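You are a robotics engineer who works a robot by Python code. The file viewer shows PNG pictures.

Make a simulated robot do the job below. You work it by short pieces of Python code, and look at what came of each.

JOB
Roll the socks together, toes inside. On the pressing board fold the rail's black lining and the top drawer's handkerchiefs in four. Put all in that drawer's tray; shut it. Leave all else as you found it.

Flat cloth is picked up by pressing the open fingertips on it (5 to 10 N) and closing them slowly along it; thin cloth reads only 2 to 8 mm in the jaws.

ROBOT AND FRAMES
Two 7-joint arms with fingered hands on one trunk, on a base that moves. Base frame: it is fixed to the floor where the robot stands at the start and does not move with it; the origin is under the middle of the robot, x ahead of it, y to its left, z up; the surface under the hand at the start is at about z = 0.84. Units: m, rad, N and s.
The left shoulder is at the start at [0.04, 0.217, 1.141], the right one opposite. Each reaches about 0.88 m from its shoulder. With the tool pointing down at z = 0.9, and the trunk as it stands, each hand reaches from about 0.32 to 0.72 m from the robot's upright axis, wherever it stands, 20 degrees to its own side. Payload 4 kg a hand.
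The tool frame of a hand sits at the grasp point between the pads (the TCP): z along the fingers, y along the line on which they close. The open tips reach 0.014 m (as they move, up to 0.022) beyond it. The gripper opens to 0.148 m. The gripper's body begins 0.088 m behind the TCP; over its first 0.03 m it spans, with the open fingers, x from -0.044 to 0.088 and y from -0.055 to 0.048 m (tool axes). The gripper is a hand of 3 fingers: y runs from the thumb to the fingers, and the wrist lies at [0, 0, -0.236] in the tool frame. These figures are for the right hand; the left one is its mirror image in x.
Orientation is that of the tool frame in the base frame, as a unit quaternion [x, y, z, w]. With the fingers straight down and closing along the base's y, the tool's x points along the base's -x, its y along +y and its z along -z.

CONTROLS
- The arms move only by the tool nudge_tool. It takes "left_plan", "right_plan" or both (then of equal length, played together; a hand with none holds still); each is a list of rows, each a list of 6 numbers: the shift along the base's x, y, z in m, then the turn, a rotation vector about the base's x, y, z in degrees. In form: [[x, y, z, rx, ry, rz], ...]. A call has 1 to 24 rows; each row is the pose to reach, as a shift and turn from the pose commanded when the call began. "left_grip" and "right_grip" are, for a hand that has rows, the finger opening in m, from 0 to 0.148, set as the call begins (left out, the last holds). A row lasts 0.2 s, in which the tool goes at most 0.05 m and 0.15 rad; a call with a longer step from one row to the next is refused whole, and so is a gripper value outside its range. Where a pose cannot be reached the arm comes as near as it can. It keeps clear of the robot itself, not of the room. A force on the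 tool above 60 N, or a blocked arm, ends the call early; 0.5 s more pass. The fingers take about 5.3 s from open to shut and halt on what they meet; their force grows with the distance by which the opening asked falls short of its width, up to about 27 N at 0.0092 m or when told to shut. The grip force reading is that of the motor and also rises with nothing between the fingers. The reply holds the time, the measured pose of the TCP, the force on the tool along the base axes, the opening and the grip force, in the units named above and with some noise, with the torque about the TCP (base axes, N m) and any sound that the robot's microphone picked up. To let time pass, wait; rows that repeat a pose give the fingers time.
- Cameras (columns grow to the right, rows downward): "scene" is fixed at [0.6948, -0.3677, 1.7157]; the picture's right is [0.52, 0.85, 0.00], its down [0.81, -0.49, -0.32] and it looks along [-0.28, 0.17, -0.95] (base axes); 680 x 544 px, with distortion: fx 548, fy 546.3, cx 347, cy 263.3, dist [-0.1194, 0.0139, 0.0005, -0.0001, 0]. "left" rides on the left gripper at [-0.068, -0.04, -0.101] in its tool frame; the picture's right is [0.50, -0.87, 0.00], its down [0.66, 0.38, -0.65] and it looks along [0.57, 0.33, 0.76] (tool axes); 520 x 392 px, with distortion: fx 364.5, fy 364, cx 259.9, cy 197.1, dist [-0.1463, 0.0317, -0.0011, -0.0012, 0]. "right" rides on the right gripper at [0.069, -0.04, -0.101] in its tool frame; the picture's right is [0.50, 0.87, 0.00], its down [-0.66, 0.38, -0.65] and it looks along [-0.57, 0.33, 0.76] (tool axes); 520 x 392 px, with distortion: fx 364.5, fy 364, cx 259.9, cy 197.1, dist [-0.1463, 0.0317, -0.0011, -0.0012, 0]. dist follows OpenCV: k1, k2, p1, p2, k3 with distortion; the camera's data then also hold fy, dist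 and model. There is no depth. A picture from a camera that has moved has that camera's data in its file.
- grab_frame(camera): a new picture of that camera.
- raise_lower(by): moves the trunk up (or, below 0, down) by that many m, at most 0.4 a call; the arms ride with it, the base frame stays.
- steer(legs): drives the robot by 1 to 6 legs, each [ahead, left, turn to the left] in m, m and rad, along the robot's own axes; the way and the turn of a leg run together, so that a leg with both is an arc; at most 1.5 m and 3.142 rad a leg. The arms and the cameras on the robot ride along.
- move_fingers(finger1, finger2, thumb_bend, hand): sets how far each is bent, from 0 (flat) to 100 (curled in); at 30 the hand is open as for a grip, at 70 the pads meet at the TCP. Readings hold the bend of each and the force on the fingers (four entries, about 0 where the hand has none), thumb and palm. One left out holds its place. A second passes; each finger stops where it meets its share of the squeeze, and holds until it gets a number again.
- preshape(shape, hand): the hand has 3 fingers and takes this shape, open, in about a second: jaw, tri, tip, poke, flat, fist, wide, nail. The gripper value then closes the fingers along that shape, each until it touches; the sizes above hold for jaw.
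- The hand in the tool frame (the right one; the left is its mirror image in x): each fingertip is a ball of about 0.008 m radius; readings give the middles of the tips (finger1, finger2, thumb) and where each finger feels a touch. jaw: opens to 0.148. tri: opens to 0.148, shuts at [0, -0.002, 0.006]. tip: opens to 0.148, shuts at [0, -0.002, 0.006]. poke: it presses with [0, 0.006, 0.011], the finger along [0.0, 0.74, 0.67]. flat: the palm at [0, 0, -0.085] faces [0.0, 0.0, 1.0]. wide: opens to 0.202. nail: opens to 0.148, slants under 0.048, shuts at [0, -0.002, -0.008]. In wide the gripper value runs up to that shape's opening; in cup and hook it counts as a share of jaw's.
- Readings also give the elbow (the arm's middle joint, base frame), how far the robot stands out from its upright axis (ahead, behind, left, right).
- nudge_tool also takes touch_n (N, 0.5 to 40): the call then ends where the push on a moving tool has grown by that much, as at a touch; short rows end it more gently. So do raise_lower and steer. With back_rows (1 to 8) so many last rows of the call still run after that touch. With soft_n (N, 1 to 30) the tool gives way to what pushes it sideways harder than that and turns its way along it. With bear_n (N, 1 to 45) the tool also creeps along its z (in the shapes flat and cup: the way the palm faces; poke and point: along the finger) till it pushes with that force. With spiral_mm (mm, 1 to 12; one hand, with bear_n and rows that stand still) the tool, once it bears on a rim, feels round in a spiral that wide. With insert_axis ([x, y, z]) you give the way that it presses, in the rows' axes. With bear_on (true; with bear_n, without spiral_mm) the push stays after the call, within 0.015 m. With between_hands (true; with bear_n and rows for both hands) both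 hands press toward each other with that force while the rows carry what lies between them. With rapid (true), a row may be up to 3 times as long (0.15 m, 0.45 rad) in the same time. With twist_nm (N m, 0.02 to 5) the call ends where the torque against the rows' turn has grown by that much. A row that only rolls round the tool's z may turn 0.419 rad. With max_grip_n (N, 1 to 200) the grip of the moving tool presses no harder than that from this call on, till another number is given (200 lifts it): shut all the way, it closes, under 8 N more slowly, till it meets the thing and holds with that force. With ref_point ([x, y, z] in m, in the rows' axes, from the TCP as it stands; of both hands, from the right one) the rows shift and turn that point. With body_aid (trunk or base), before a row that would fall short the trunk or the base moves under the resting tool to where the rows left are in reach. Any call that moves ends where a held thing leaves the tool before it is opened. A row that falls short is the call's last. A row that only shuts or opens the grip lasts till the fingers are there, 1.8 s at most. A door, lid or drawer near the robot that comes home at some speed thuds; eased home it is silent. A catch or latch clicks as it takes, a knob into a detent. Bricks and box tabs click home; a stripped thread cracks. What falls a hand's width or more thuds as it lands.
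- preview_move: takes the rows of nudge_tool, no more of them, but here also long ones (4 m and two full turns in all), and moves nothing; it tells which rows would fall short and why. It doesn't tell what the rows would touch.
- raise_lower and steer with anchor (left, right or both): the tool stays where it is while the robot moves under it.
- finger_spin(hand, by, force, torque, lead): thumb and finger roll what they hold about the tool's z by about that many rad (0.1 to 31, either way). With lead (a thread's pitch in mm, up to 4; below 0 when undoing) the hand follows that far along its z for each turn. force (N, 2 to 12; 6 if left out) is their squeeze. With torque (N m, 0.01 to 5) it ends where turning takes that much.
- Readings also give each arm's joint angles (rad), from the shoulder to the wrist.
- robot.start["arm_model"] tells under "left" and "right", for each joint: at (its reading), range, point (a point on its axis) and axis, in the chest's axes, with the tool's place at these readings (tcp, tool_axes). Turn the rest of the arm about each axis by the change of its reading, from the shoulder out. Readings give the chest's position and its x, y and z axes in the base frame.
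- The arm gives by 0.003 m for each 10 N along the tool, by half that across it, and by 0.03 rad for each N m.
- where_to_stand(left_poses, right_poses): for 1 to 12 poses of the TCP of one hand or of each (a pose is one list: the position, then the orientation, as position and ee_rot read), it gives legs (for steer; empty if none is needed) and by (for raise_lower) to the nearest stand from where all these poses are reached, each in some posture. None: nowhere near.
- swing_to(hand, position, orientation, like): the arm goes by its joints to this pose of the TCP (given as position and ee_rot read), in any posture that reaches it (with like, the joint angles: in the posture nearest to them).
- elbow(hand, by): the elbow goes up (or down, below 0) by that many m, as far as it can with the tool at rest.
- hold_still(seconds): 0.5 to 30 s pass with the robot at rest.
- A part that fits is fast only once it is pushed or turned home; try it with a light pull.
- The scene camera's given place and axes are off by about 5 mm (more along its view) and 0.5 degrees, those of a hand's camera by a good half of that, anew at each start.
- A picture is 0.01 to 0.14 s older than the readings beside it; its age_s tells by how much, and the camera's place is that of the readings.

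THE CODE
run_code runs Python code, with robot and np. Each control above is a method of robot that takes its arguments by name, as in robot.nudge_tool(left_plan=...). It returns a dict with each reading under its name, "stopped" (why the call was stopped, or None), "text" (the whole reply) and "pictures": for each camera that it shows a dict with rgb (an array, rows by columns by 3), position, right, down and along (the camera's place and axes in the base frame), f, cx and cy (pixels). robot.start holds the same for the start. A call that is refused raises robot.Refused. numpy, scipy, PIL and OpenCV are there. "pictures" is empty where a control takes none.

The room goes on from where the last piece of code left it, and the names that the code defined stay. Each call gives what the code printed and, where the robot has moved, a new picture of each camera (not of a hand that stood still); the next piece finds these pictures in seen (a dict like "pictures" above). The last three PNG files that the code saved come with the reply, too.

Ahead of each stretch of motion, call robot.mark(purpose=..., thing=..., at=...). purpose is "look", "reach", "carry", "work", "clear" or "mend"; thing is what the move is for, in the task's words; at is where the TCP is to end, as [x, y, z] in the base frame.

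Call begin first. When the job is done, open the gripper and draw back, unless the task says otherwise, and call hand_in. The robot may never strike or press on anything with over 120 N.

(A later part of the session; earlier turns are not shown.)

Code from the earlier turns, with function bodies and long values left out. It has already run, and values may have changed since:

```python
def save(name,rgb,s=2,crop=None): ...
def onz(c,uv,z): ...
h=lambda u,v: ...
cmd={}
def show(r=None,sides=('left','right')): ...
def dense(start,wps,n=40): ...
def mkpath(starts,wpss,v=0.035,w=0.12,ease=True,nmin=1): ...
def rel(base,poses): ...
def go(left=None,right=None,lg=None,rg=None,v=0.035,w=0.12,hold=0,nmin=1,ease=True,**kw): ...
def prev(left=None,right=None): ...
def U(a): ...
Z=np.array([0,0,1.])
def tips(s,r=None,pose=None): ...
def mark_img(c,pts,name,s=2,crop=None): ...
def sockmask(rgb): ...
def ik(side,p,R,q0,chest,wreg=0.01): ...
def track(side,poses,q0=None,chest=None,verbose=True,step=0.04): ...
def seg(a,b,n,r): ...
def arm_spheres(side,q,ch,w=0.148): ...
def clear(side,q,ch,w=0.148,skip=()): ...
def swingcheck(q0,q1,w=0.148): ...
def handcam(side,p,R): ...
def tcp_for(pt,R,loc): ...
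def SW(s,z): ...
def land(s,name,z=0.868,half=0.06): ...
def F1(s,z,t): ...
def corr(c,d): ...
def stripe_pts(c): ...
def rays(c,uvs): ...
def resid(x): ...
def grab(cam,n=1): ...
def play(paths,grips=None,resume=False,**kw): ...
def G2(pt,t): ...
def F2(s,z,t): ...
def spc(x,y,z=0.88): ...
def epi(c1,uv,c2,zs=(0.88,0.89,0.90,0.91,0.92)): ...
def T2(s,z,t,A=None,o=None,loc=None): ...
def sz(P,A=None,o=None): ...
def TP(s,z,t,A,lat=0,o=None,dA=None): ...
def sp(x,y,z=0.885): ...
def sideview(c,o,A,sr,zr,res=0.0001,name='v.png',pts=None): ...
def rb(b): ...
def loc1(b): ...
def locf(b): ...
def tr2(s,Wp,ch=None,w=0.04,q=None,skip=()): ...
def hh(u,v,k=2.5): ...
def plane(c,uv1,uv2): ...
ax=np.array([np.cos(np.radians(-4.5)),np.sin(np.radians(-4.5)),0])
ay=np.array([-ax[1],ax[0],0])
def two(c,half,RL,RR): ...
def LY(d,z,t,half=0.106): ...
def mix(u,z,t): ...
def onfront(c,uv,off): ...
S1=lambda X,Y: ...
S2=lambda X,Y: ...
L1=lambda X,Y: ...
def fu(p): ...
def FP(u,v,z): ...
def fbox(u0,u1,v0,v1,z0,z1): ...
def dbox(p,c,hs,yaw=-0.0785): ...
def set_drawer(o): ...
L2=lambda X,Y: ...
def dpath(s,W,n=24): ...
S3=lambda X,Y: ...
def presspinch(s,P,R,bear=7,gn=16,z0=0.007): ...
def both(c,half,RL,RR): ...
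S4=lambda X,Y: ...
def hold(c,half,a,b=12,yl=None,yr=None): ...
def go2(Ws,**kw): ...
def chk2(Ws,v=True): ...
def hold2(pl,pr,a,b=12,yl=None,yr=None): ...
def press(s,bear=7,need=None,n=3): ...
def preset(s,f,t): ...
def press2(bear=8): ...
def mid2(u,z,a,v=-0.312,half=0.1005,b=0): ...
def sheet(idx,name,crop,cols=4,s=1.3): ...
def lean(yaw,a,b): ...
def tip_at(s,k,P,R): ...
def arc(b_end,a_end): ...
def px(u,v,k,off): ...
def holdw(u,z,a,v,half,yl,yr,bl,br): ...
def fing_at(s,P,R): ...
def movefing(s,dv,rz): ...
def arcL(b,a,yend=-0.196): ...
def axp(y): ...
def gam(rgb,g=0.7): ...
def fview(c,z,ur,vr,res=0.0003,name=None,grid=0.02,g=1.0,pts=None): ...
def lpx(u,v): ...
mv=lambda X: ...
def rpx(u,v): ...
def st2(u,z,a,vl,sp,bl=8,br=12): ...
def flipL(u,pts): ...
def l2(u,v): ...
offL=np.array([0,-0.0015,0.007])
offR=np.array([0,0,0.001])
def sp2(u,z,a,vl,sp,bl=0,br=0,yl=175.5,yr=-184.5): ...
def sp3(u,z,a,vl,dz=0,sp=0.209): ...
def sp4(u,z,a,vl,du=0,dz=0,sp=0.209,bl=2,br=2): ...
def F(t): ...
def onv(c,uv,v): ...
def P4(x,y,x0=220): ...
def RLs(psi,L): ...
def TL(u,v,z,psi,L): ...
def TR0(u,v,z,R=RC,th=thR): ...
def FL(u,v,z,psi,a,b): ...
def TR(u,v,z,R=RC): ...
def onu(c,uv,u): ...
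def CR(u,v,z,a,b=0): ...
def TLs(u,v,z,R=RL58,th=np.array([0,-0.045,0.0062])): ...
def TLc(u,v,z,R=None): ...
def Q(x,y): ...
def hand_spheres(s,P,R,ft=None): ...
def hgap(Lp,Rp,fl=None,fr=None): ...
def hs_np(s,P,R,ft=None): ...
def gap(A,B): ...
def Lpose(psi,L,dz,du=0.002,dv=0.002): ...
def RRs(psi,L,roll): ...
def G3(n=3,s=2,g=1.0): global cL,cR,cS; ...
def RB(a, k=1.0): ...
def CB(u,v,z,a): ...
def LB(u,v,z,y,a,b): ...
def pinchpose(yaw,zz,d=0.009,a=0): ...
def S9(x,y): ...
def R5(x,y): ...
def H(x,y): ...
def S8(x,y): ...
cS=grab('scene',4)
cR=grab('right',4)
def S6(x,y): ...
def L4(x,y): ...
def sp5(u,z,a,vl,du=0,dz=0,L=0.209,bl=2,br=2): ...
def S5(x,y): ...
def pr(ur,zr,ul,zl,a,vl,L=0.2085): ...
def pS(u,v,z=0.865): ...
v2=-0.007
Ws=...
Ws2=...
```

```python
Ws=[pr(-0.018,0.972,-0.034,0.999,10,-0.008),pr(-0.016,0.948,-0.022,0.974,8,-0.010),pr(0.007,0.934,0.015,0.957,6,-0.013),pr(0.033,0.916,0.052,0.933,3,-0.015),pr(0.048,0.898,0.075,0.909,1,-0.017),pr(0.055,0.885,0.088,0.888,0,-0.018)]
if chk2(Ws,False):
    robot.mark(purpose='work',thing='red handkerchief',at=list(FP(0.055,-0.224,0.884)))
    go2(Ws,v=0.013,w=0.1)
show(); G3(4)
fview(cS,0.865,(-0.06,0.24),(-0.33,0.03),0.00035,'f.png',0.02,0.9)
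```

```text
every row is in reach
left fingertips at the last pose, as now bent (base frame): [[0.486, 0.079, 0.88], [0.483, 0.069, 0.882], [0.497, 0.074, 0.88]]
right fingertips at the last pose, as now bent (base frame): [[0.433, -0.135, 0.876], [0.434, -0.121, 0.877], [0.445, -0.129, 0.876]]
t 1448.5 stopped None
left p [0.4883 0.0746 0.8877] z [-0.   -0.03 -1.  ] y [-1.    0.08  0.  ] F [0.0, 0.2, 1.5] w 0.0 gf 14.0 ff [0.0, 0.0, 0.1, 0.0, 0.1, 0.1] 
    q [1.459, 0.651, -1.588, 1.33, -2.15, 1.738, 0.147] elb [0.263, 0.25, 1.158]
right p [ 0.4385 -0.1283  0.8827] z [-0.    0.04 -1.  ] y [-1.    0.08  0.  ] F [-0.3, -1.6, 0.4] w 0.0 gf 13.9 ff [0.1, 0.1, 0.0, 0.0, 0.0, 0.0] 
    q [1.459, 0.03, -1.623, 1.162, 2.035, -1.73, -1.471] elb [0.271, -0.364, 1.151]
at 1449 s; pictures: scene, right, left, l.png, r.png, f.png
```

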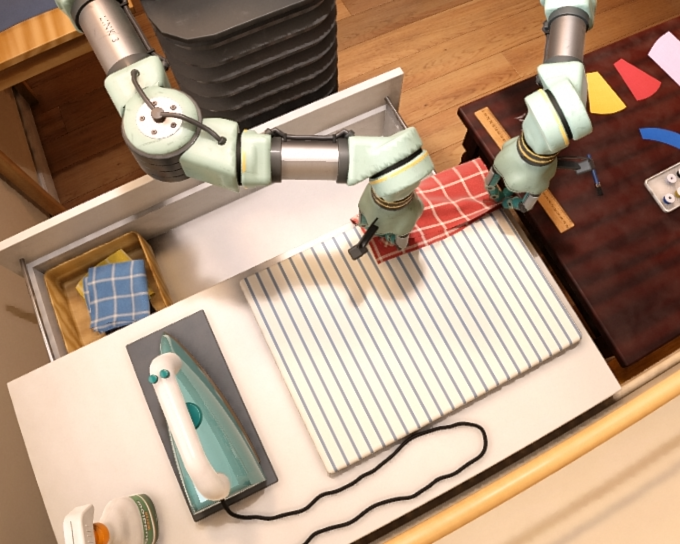

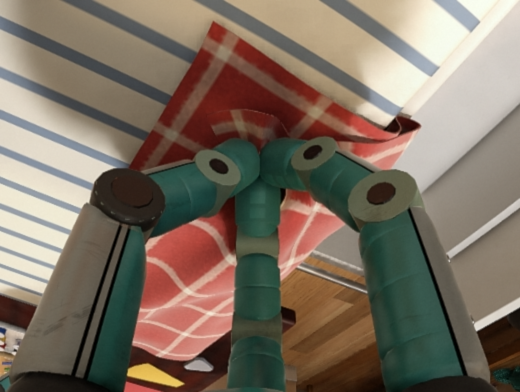

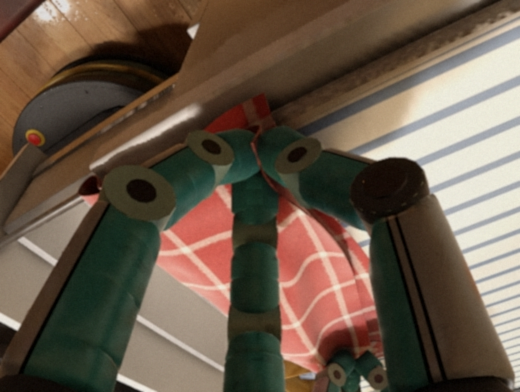

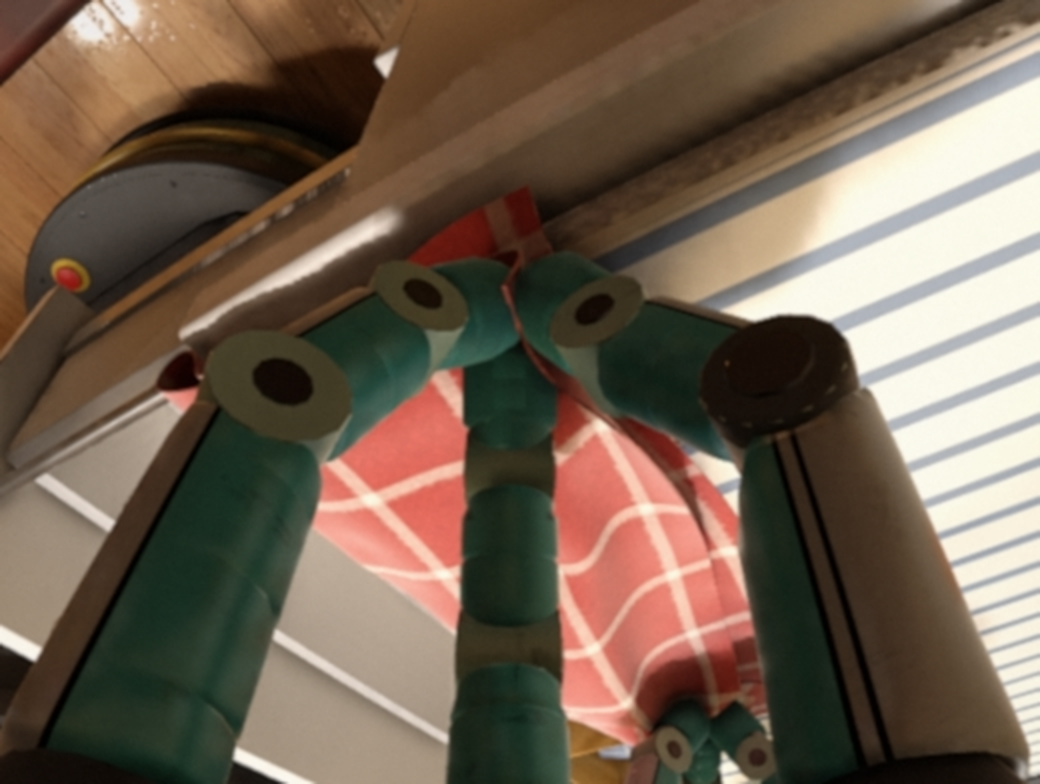

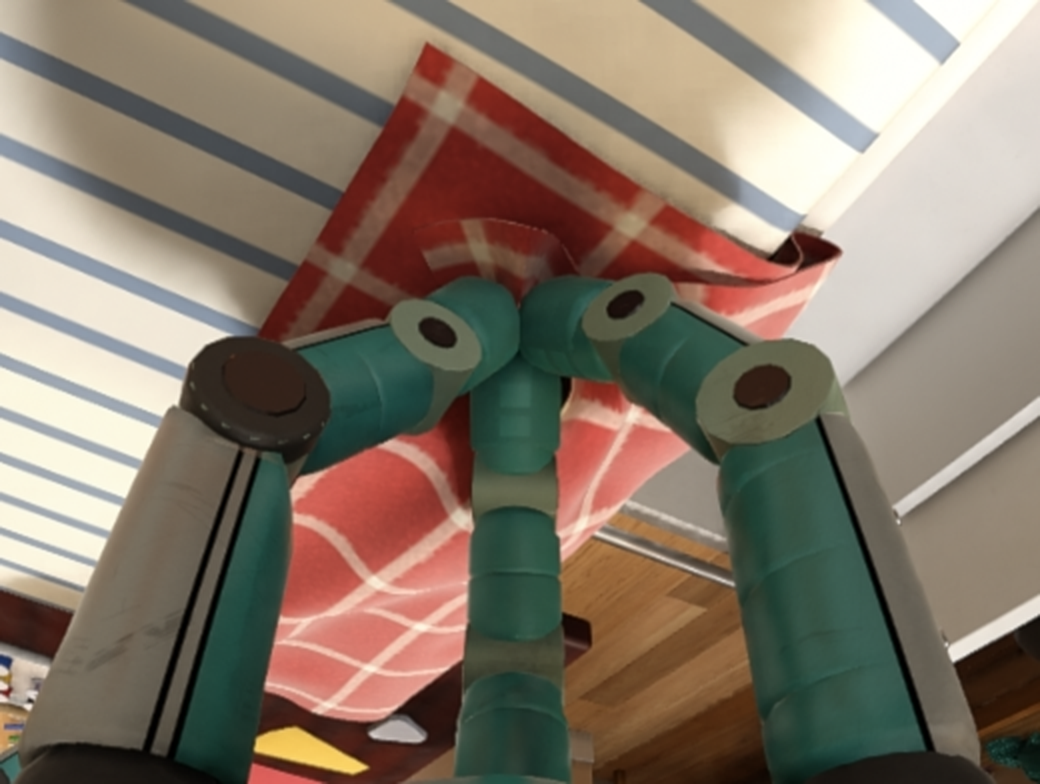

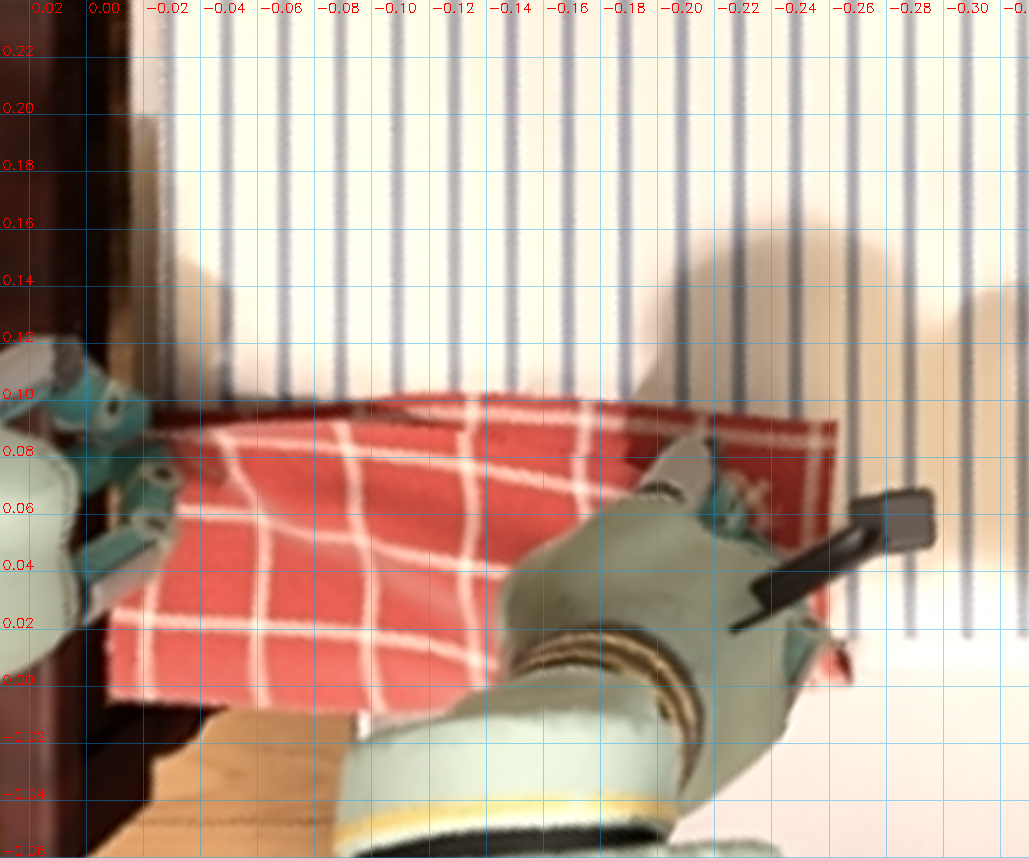

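```python
Ws=[pr(0.063,0.882,0.089,0.882,0,-0.018)]
go2(Ws,v=0.005,w=0.1)
robot.mark(purpose='clear',thing='red handkerchief',at=list(FP(0.08,-0.26,0.92)))
go(left=[cmd['left']],right=[cmd['right']],lg=0.026,rg=0.026,hold=2,resume=True)
show(); G3(4)
print([fu(t) for t in tips('left')],[fu(t) for t in tips('right')])
save('s.png',gam(cS['rgb'],0.9),6,(340,140,540,290))
```

```text
t 1450.9 stopped None
left p [0.4893 0.0749 0.8824] z [-0.   -0.03 -1.  ] y [-1.    0.08  0.  ] F [0.0, -0.4, 1.2] w 0.0266 gf 0.0 ff [0.0, 0.0, 0.0, 0.0, 0.0, 0.0] 
    q [1.449, 0.649, -1.588, 1.323, -2.152, 1.728, 0.147] elb [0.263, 0.249, 1.155]
right p [ 0.4467 -0.1303  0.8795] z [-0.    0.04 -1.  ] y [-1.    0.08  0.01] F [-0.5, -1.1, 0.5] w 0.0266 gf 0.0 ff [0.0, 0.0, 0.0, 0.1, 0.0, 0.1] 
    q [1.449, 0.017, -1.614, 1.11, 2.032, -1.731, -1.511] elb [0.271, -0.36, 1.148]
[array([ 0.0778, -0.0008,  0.8762]), array([ 0.0795, -0.0372,  0.8767]), array([ 0.1104, -0.0189,  0.8759])] [array([ 0.0513, -0.2444,  0.8733]), array([ 0.0521, -0.2064,  0.8745]), array([ 0.0836, -0.2259,  0.8737])]
at 1451 s; pictures: scene, right, left, l.png, r.png, s.png
```

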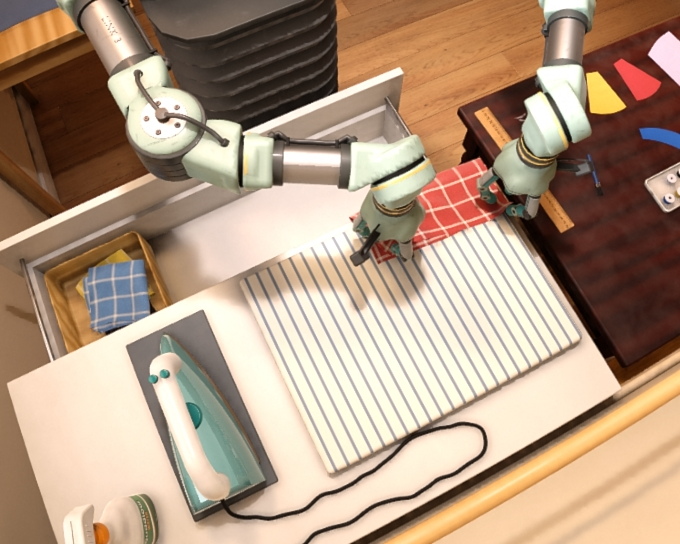

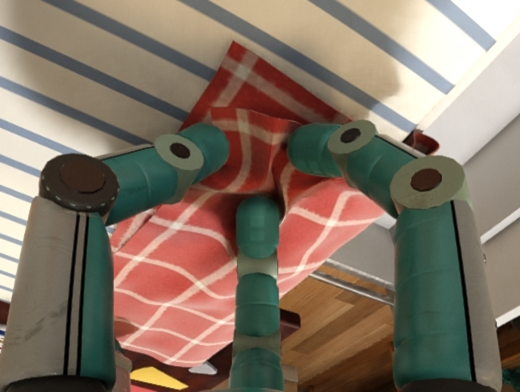

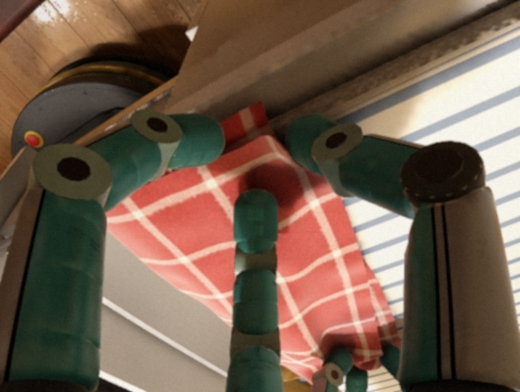

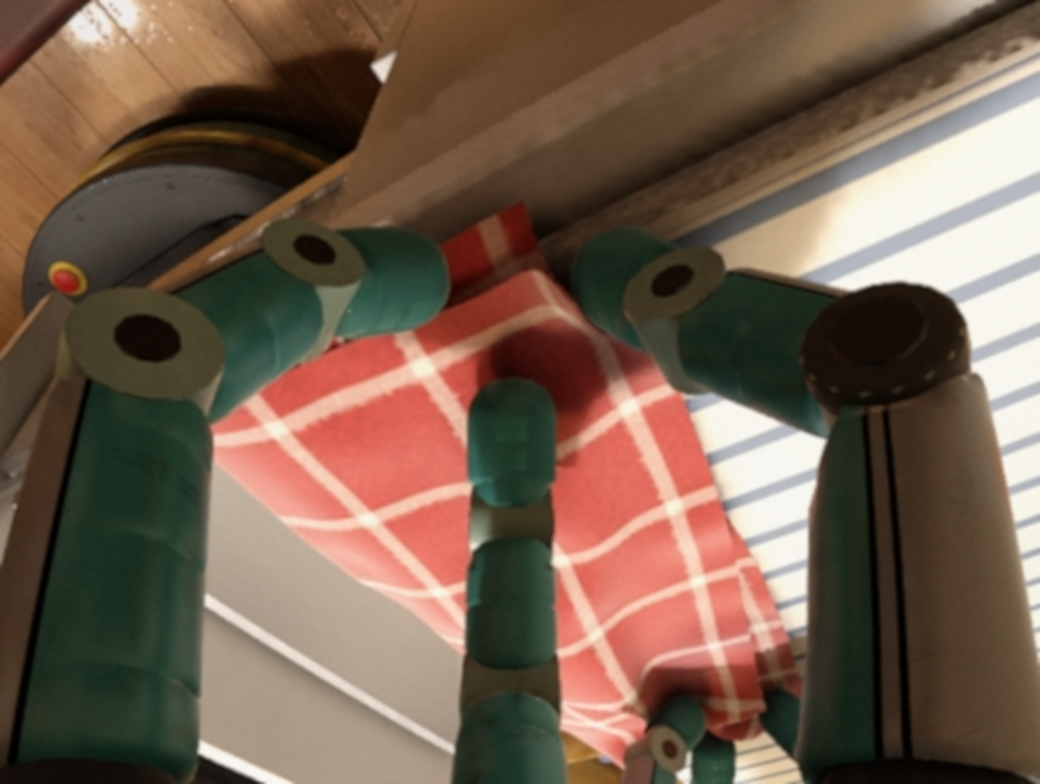

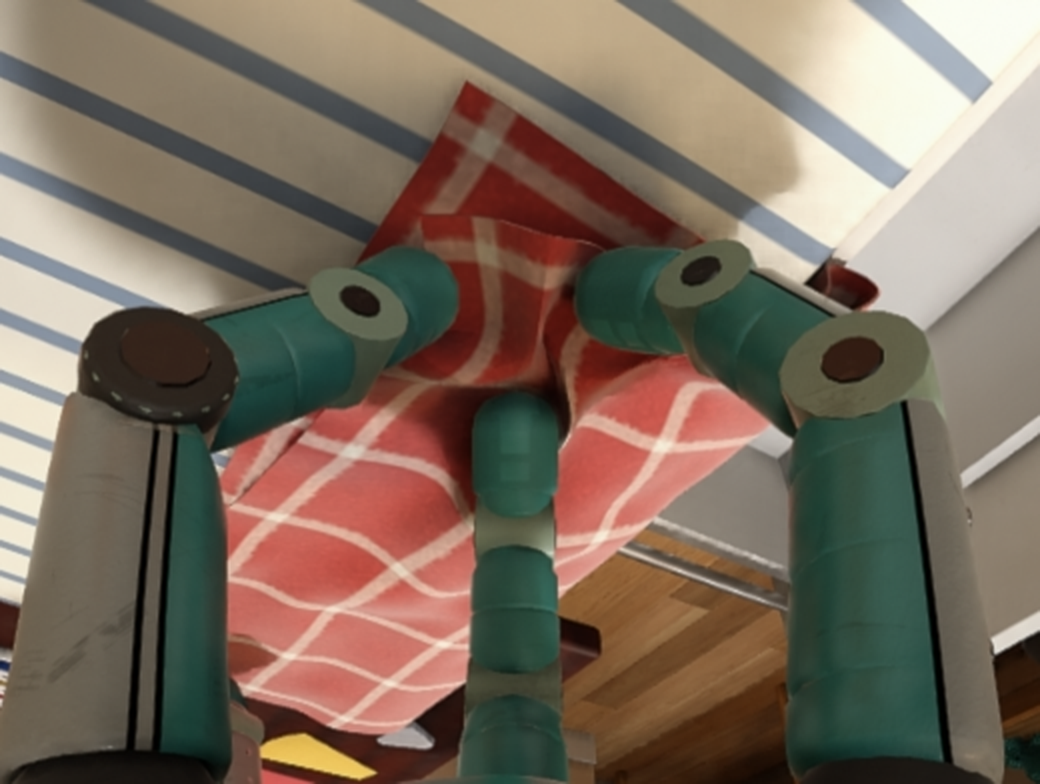

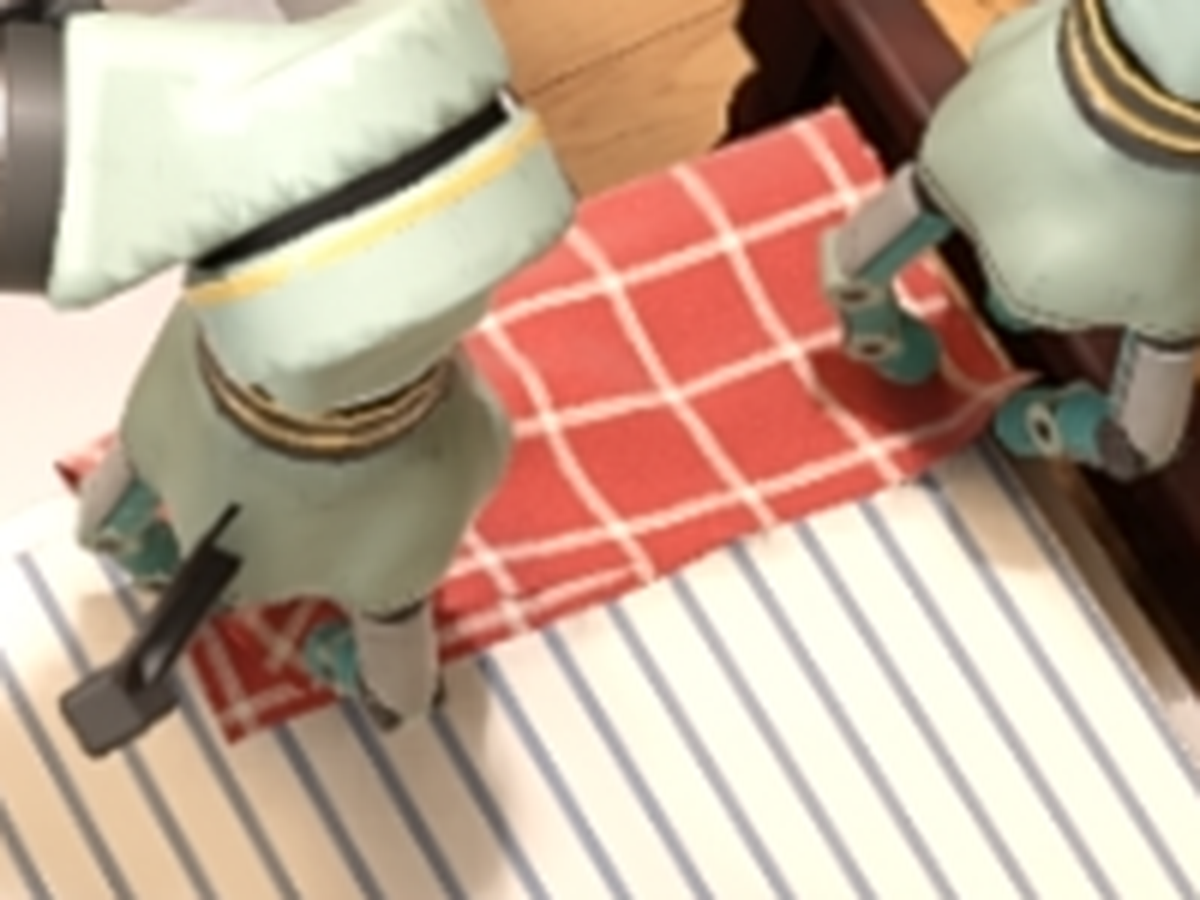

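```python
for z in (0.864,0.868,0.872): print(fu(onz(cR,H(422,214),z)),fu(onz(cR,H(485,255),z)))
Rt=lean(-184.5,-22,-8)
th=FP(0.081,-0.231,0.879)
WR=[(cmd['right'][0]+Z*0.006,lean(-184.5,-6,-3)),tip_at('right',2,th+Z*0.004+offR,Rt)]
WL=[(FP(0.092,-0.008,0.9)+offL,lean(178,0,5)),(FP(0.075,0.025,0.915)+offL,lean(205,2,20))]
tr2('right',WR,w=0.026,skip=('board',)); tr2('left',WL,w=0.026)
print([fu(t) for t in tips('right',pose=WR[-1])])
prev(left=WL,right=WR)
```

```text
[ 0.0891 -0.2373  0.864 ] [ 0.0752 -0.2354  0.864 ]
[ 0.0896 -0.2395  0.868 ] [ 0.0762 -0.2377  0.868 ]
[ 0.0901 -0.2418  0.872 ] [ 0.0772 -0.24    0.872 ]
[ 0.45 -0.13  0.89] err 0.000 0.0 q [ 1.45 -0.03 -1.58  0.93  2.16 -1.83 -1.61] elb [ 0.27 -0.34  1.15] wr [ 0.47 -0.14  1.12]
       [('top', 0.031), ('dleft', 0.189), ('iron', 0.21)]
[ 0.45 -0.14  0.9 ] err 0.003 0.9 q [ 1.43 -0.27 -1.43  0.19  2.42 -2.15 -1.92] elb [ 0.26 -0.25  1.15] wr [ 0.53 -0.18  1.11]
       [('top', 0.034), ('dleft', 0.203), ('rail', 0.214)]
[0.49 0.08 0.91] err 0.000 0.0 q [ 1.47  0.67 -1.56  1.28 -2.1   1.75  0.12] elb [0.26 0.26 1.16] wr [0.49 0.1  1.14]
       [('board', 0.033), ('top', 0.05), ('dleft', 0.149)]
[0.48 0.12 0.92] err 0.000 0.0 q [ 1.36  0.85 -1.35  1.32 -1.93  1.69  0.43] elb [0.22 0.31 1.14] wr [0.48 0.2  1.14]
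       [('board', 0.058), ('top', 0.069), ('side', 0.167)]
[array([ 0.0507, -0.2503,  0.8936]), array([ 0.0522, -0.2126,  0.8983]), array([ 0.081, -0.231,  0.884])]
every row is in reach
left fingertips at the last pose, as now bent (base frame): [[0.461, 0.128, 0.906], [0.477, 0.098, 0.917], [0.497, 0.125, 0.907]]
right fingertips at the last pose, as now bent (base frame): [[0.432, -0.154, 0.89], [0.436, -0.117, 0.895], [0.463, -0.138, 0.88]]
at 1451 s; pictures: scene
```

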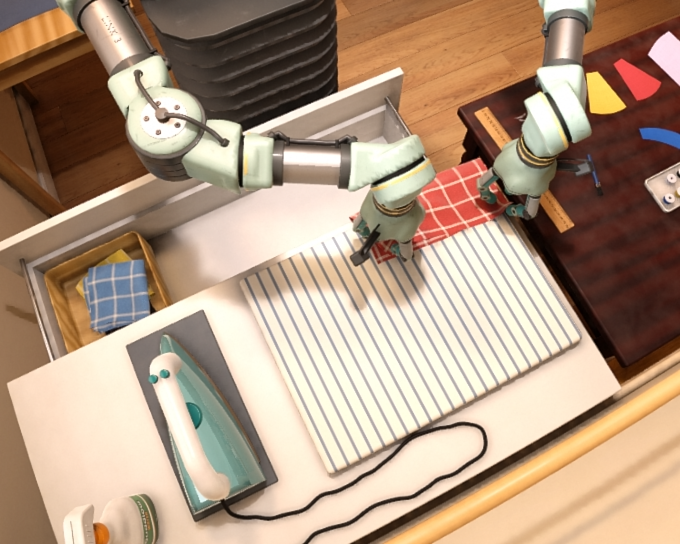

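```python
Rt=lean(-184.5,12,-20)
WR=[(cmd['right'][0]+Z*0.012+ax*0.004,lean(-184.5,3,-7)),tip_at('right',0,FP(0.078,-0.238,0.888)+offR,Rt)]
tr2('right',WR,w=0.026,skip=('board',))
print([fu(t) for t in tips('right',pose=WR[-1])])
if 'every row' in prev(left=WL,right=WR)['text']:
    robot.mark(purpose='reach',thing='red handkerchief',at=list(WR[-1][0]))
    go(left=WL,right=WR,v=0.015,resume=True)
show(); G3(4)
fview(cS,0.865,(-0.06,0.24),(-0.33,0.03),0.00035,'f.png',0.02,0.9)
```

```text
[ 0.45 -0.13  0.9 ] err 0.000 0.0 q [ 1.45  0.09 -1.57  1.21  1.96 -1.65 -1.52] elb [ 0.27 -0.38  1.15] wr [ 0.44 -0.16  1.13]
       [('top', 0.036), ('dleft', 0.193), ('iron', 0.195)]
[ 0.47 -0.13  0.9 ] err 0.000 0.0 q [ 1.36  0.23 -1.46  1.4   1.71 -1.4  -1.58] elb [ 0.26 -0.43  1.12] wr [ 0.42 -0.21  1.12]
       [('top', 0.039), ('iron', 0.168), ('handle', 0.171)]
[array([ 0.078, -0.238,  0.889]), array([ 0.0773, -0.2022,  0.9018]), array([ 0.1089, -0.2216,  0.9018])]
every row is in reach
left fingertips at the last pose, as now bent (base frame): [[0.461, 0.128, 0.906], [0.477, 0.098, 0.917], [0.497, 0.125, 0.907]]
right fingertips at the last pose, as now bent (base frame): [[0.46, -0.144, 0.885], [0.462, -0.109, 0.898], [0.492, -0.131, 0.898]]
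t 1453.1 stopped None
left p [0.4791 0.1185 0.9153] z [ 0.01 -0.34 -0.94] y [-0.91 -0.39  0.14] F [0.1, -0.6, 0.1] w 0.0266 gf 0.0 ff [0.1, 0.0, 0.0, 0.0, 0.0, 0.0] 
    q [1.347, 0.859, -1.353, 1.33, -1.934, 1.676, 0.431] elb [0.217, 0.314, 1.142]
right p [ 0.4712 -0.1304  0.8994] z [ 0.23  0.33 -0.92] y [-0.97  0.12 -0.2 ] F [0.2, -0.7, 1.5] w 0.0266 gf 0.1 ff [0.1, 0.0, 0.1, 0.0, 0.1, 0.0] 
    q [1.358, 0.239, -1.468, 1.417, 1.698, -1.396, -1.567] elb [0.256, -0.44, 1.12]
at 1453 s; pictures: scene, right, left, l.png, r.png, f.png
```

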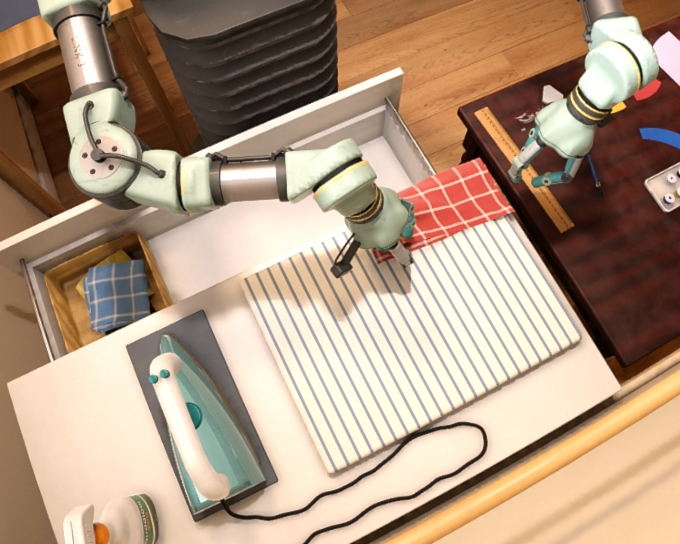

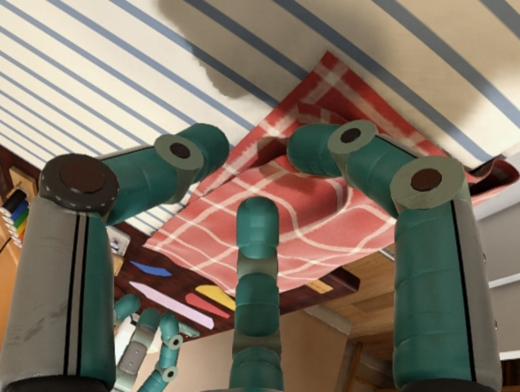

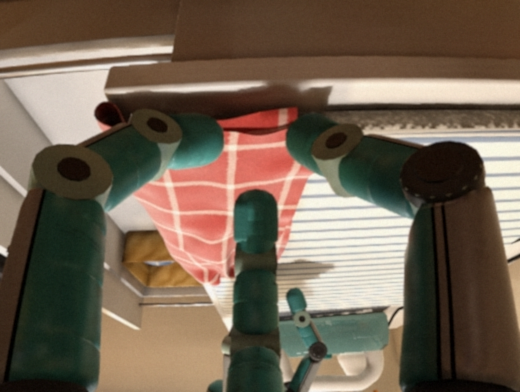

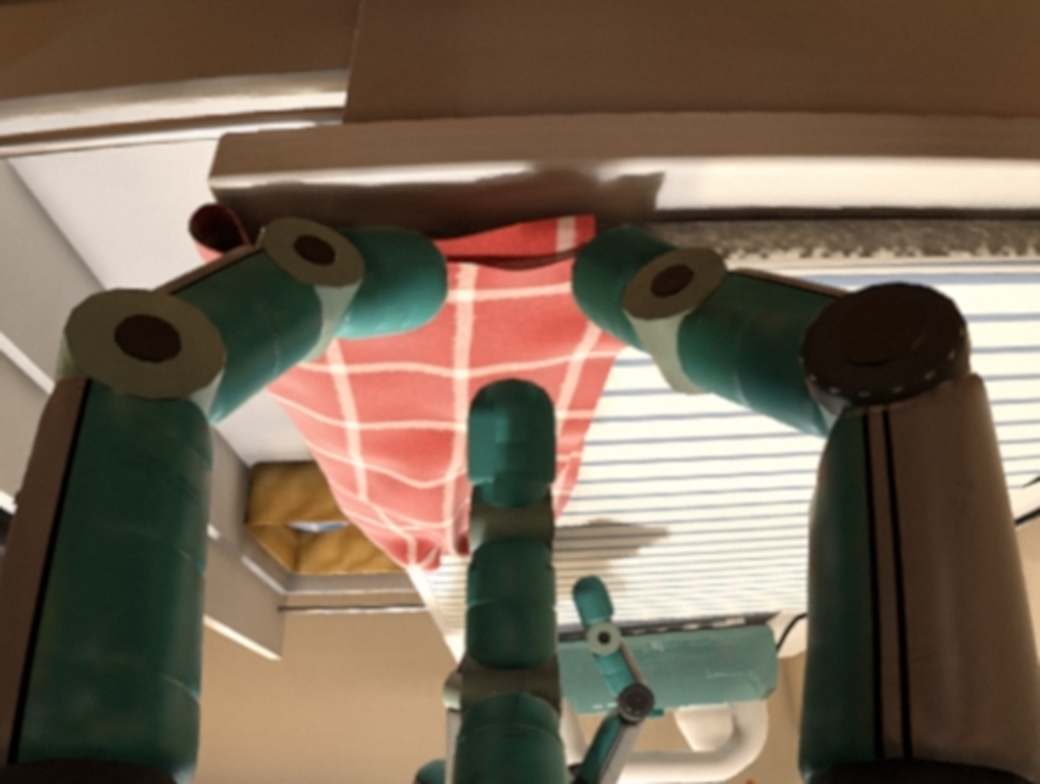

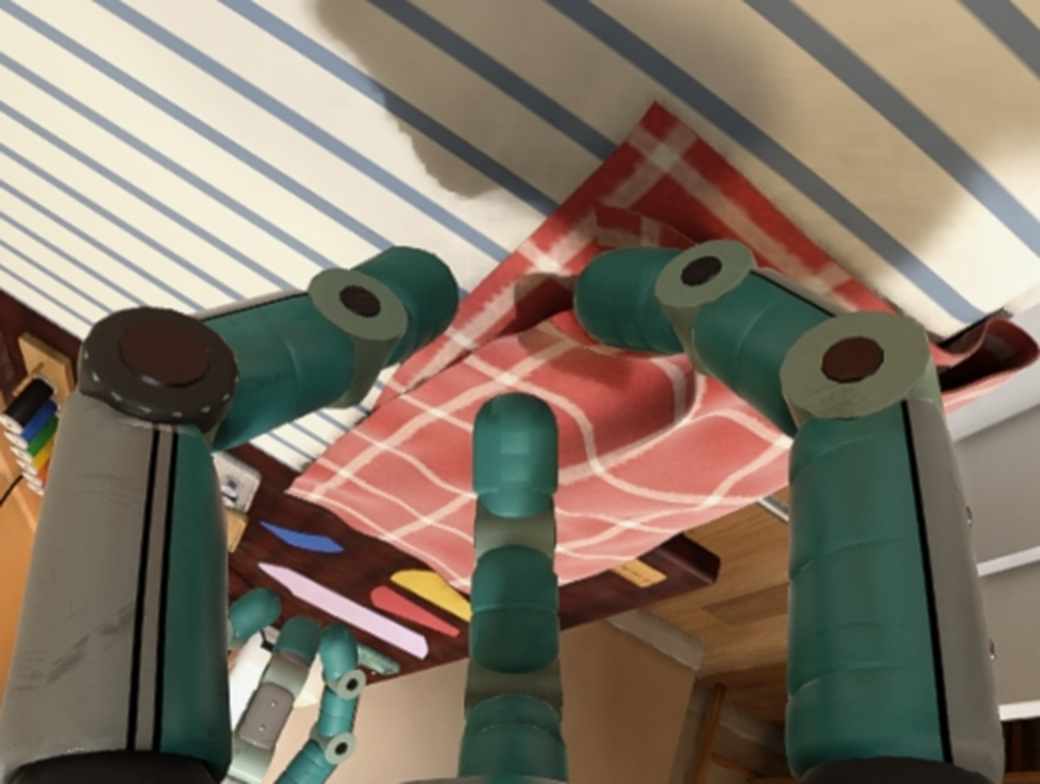

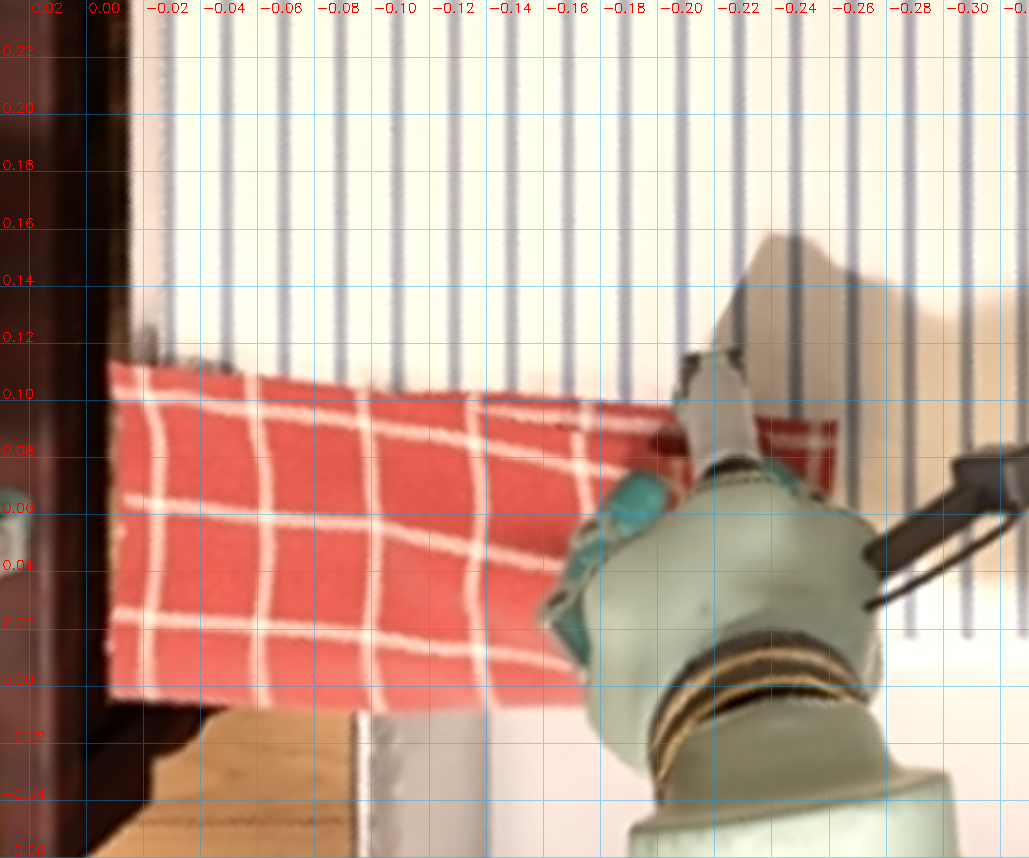

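```python
print([fu(onz(cR,H(598,206),z)) for z in (0.864,0.868)],[fu(onz(cR,H(655,232),z)) for z in (0.864,0.868)])
def F1(u,v,z): return tip_at('right',0,FP(u,v,z)+offR,Rt)
robot.mark(purpose='work',thing='red handkerchief',at=list(F1(0.09,-0.256,0.87)[0]))
go(right=[F1(0.079,-0.233,0.878)],v=0.008,resume=True)
r=go(right=[F1(0.079,-0.233,0.868)],v=0.004,touch_n=3.5,resume=True)
show(sides=('right',)); print([fu(t) for t in tips('right')]); G3(3)
```

```text
[array([ 0.0891, -0.2372,  0.864 ]), array([ 0.0898, -0.2404,  0.868 ])] [array([ 0.077 , -0.2401,  0.864 ]), array([ 0.0781, -0.2433,  0.868 ])]
STOP: stopped in row 4 (right hand): the force on the tool changed by as much as was asked; the commanded pose now lies on the row's line, as far along as the tool got
t 1455.3 stopped stopped in row 4 (right hand): the force on the tool changed by as much as was asked; the commanded pose now lies on the row's line, as far along as the tool got
right p [ 0.4721 -0.1253  0.8836] z [ 0.23  0.33 -0.92] y [-0.97  0.12 -0.2 ] F [0.4, -0.7, 3.1] w 0.0252 gf 0.1 ff [0.0, 0.1, 0.0, 0.0, 0.0, 0.0] 
    q [1.33, 0.223, -1.47, 1.389, 1.67, -1.374, -1.587] elb [0.255, -0.434, 1.11]
[array([ 0.0793, -0.2333,  0.8707]), array([ 0.0777, -0.1985,  0.8829]), array([ 0.1093, -0.218 ,  0.8825])]
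at 1455 s; pictures: scene, right, s.png, l.png, r.png
```

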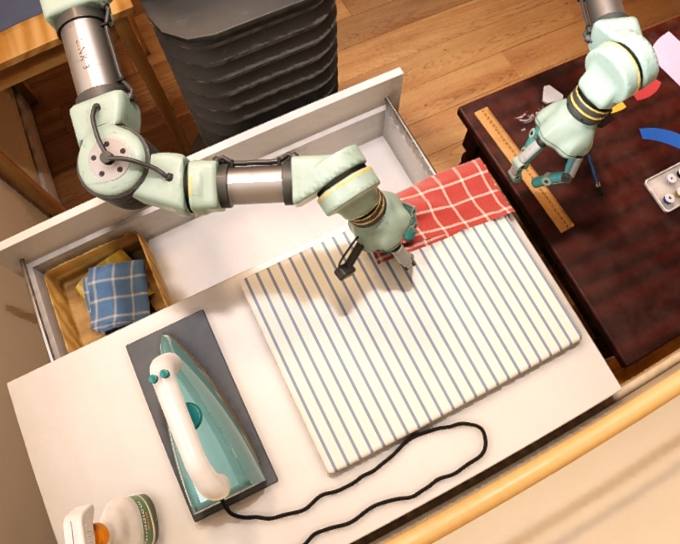

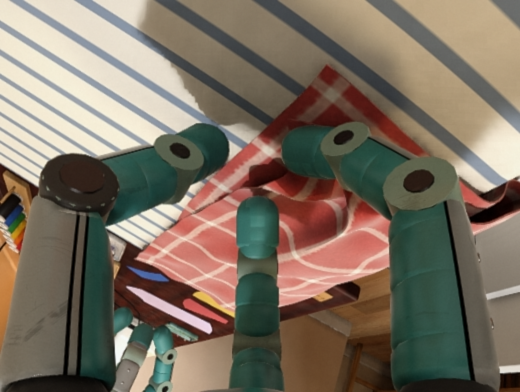

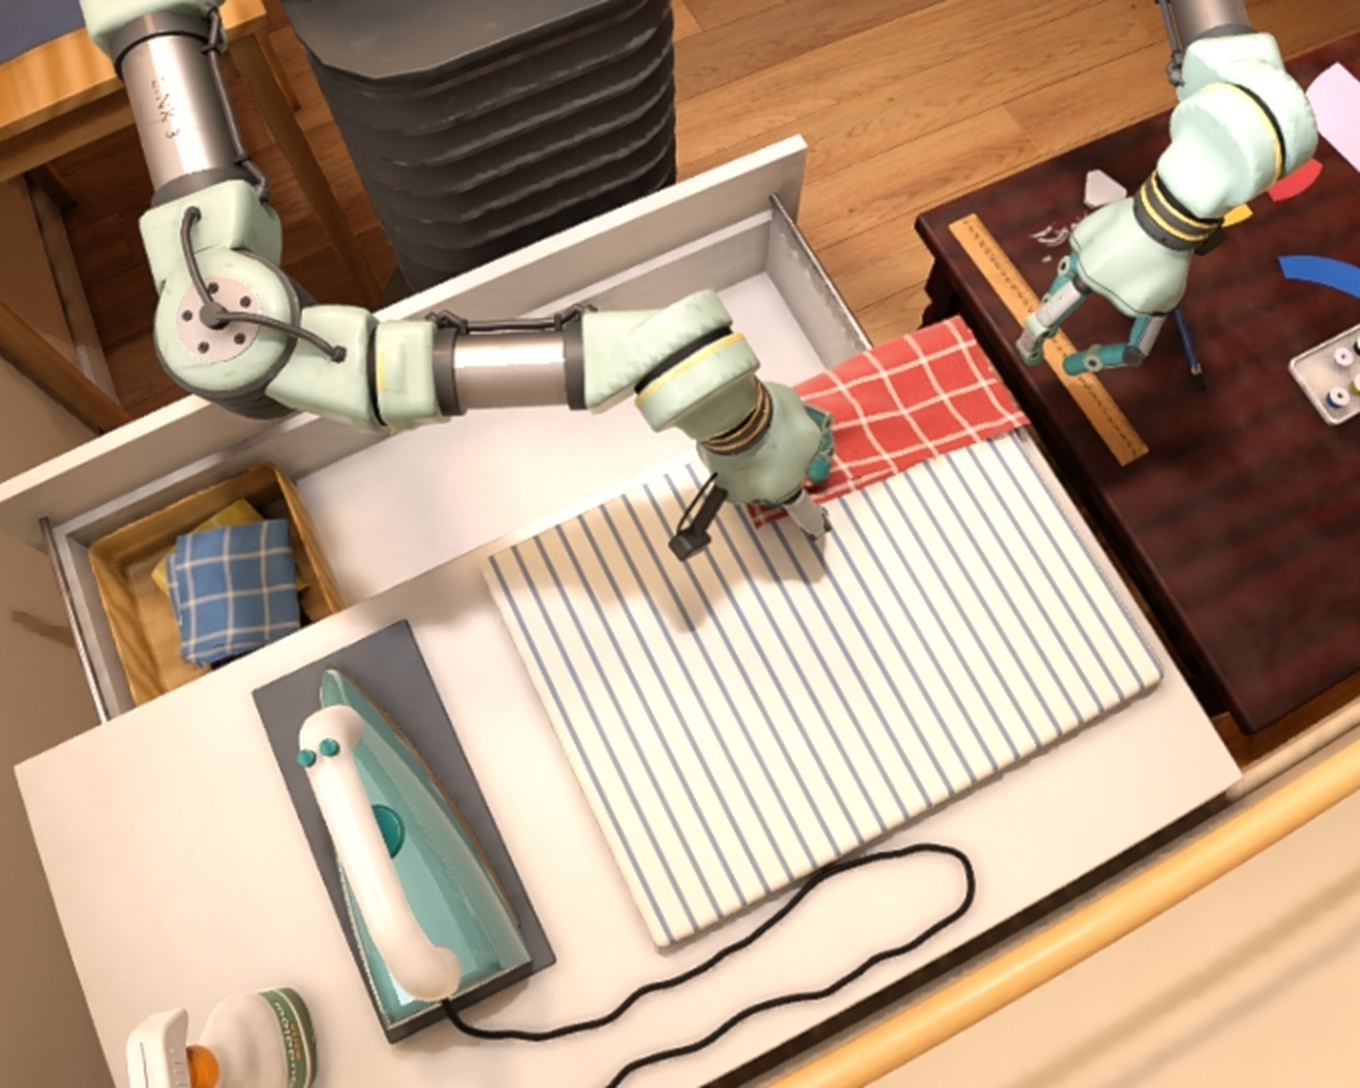

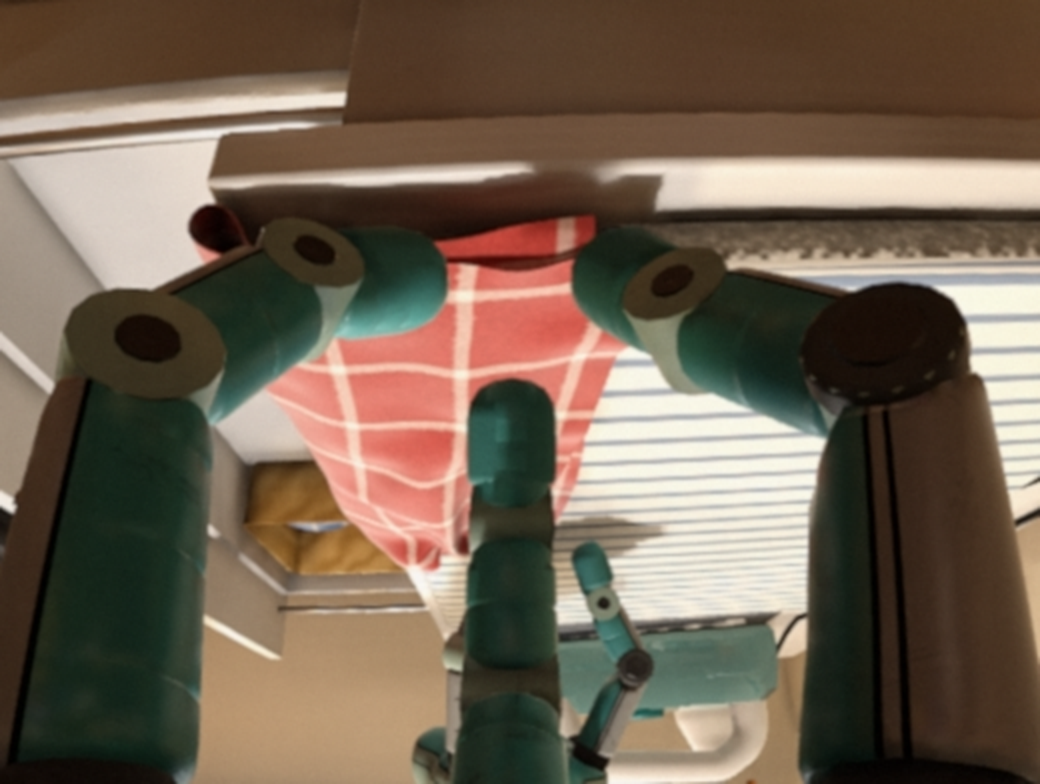

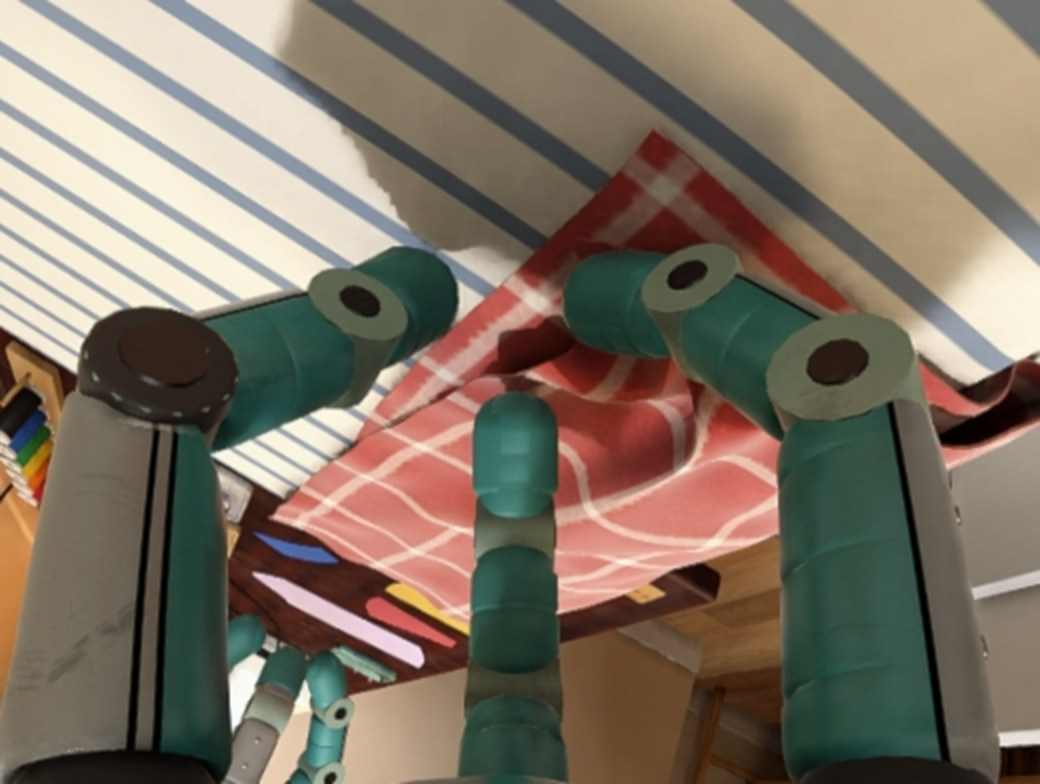

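```python
p0,R0=cmd['right']
go(right=[(p0+ax*0.006-ay*0.012,R0),(p0+ax*0.012-ay*0.022,R0)],v=0.005,resume=True)
show(sides=('right',)); c1=grab('right',2); save('r0.png',c1['rgb'],2)
p0,R0=cmd['right']
go(right=[(p0+Z*0.02,R0)],v=0.012,resume=True)
cR=grab('right',3); cS=grab('scene',3); save('r.png',cR['rgb'],2)
fview(cS,0.865,(-0.06,0.24),(-0.33,0.03),0.00035,'f.png',0.02,0.9)
```

```text
t 1457.4 stopped None
right p [ 0.482  -0.1473  0.8843] z [ 0.23  0.33 -0.92] y [-0.97  0.12 -0.2 ] F [-0.1, 0.9, 4.6] w 0.0266 gf 0.0 ff [0.0, 0.1, 0.0, 0.1, 0.0, 0.0] 
    q [1.326, 0.258, -1.452, 1.367, 1.693, -1.374, -1.651] elb [0.252, -0.446, 1.11]
at 1459 s; pictures: scene, right, r0.png, r.png, f.png
```

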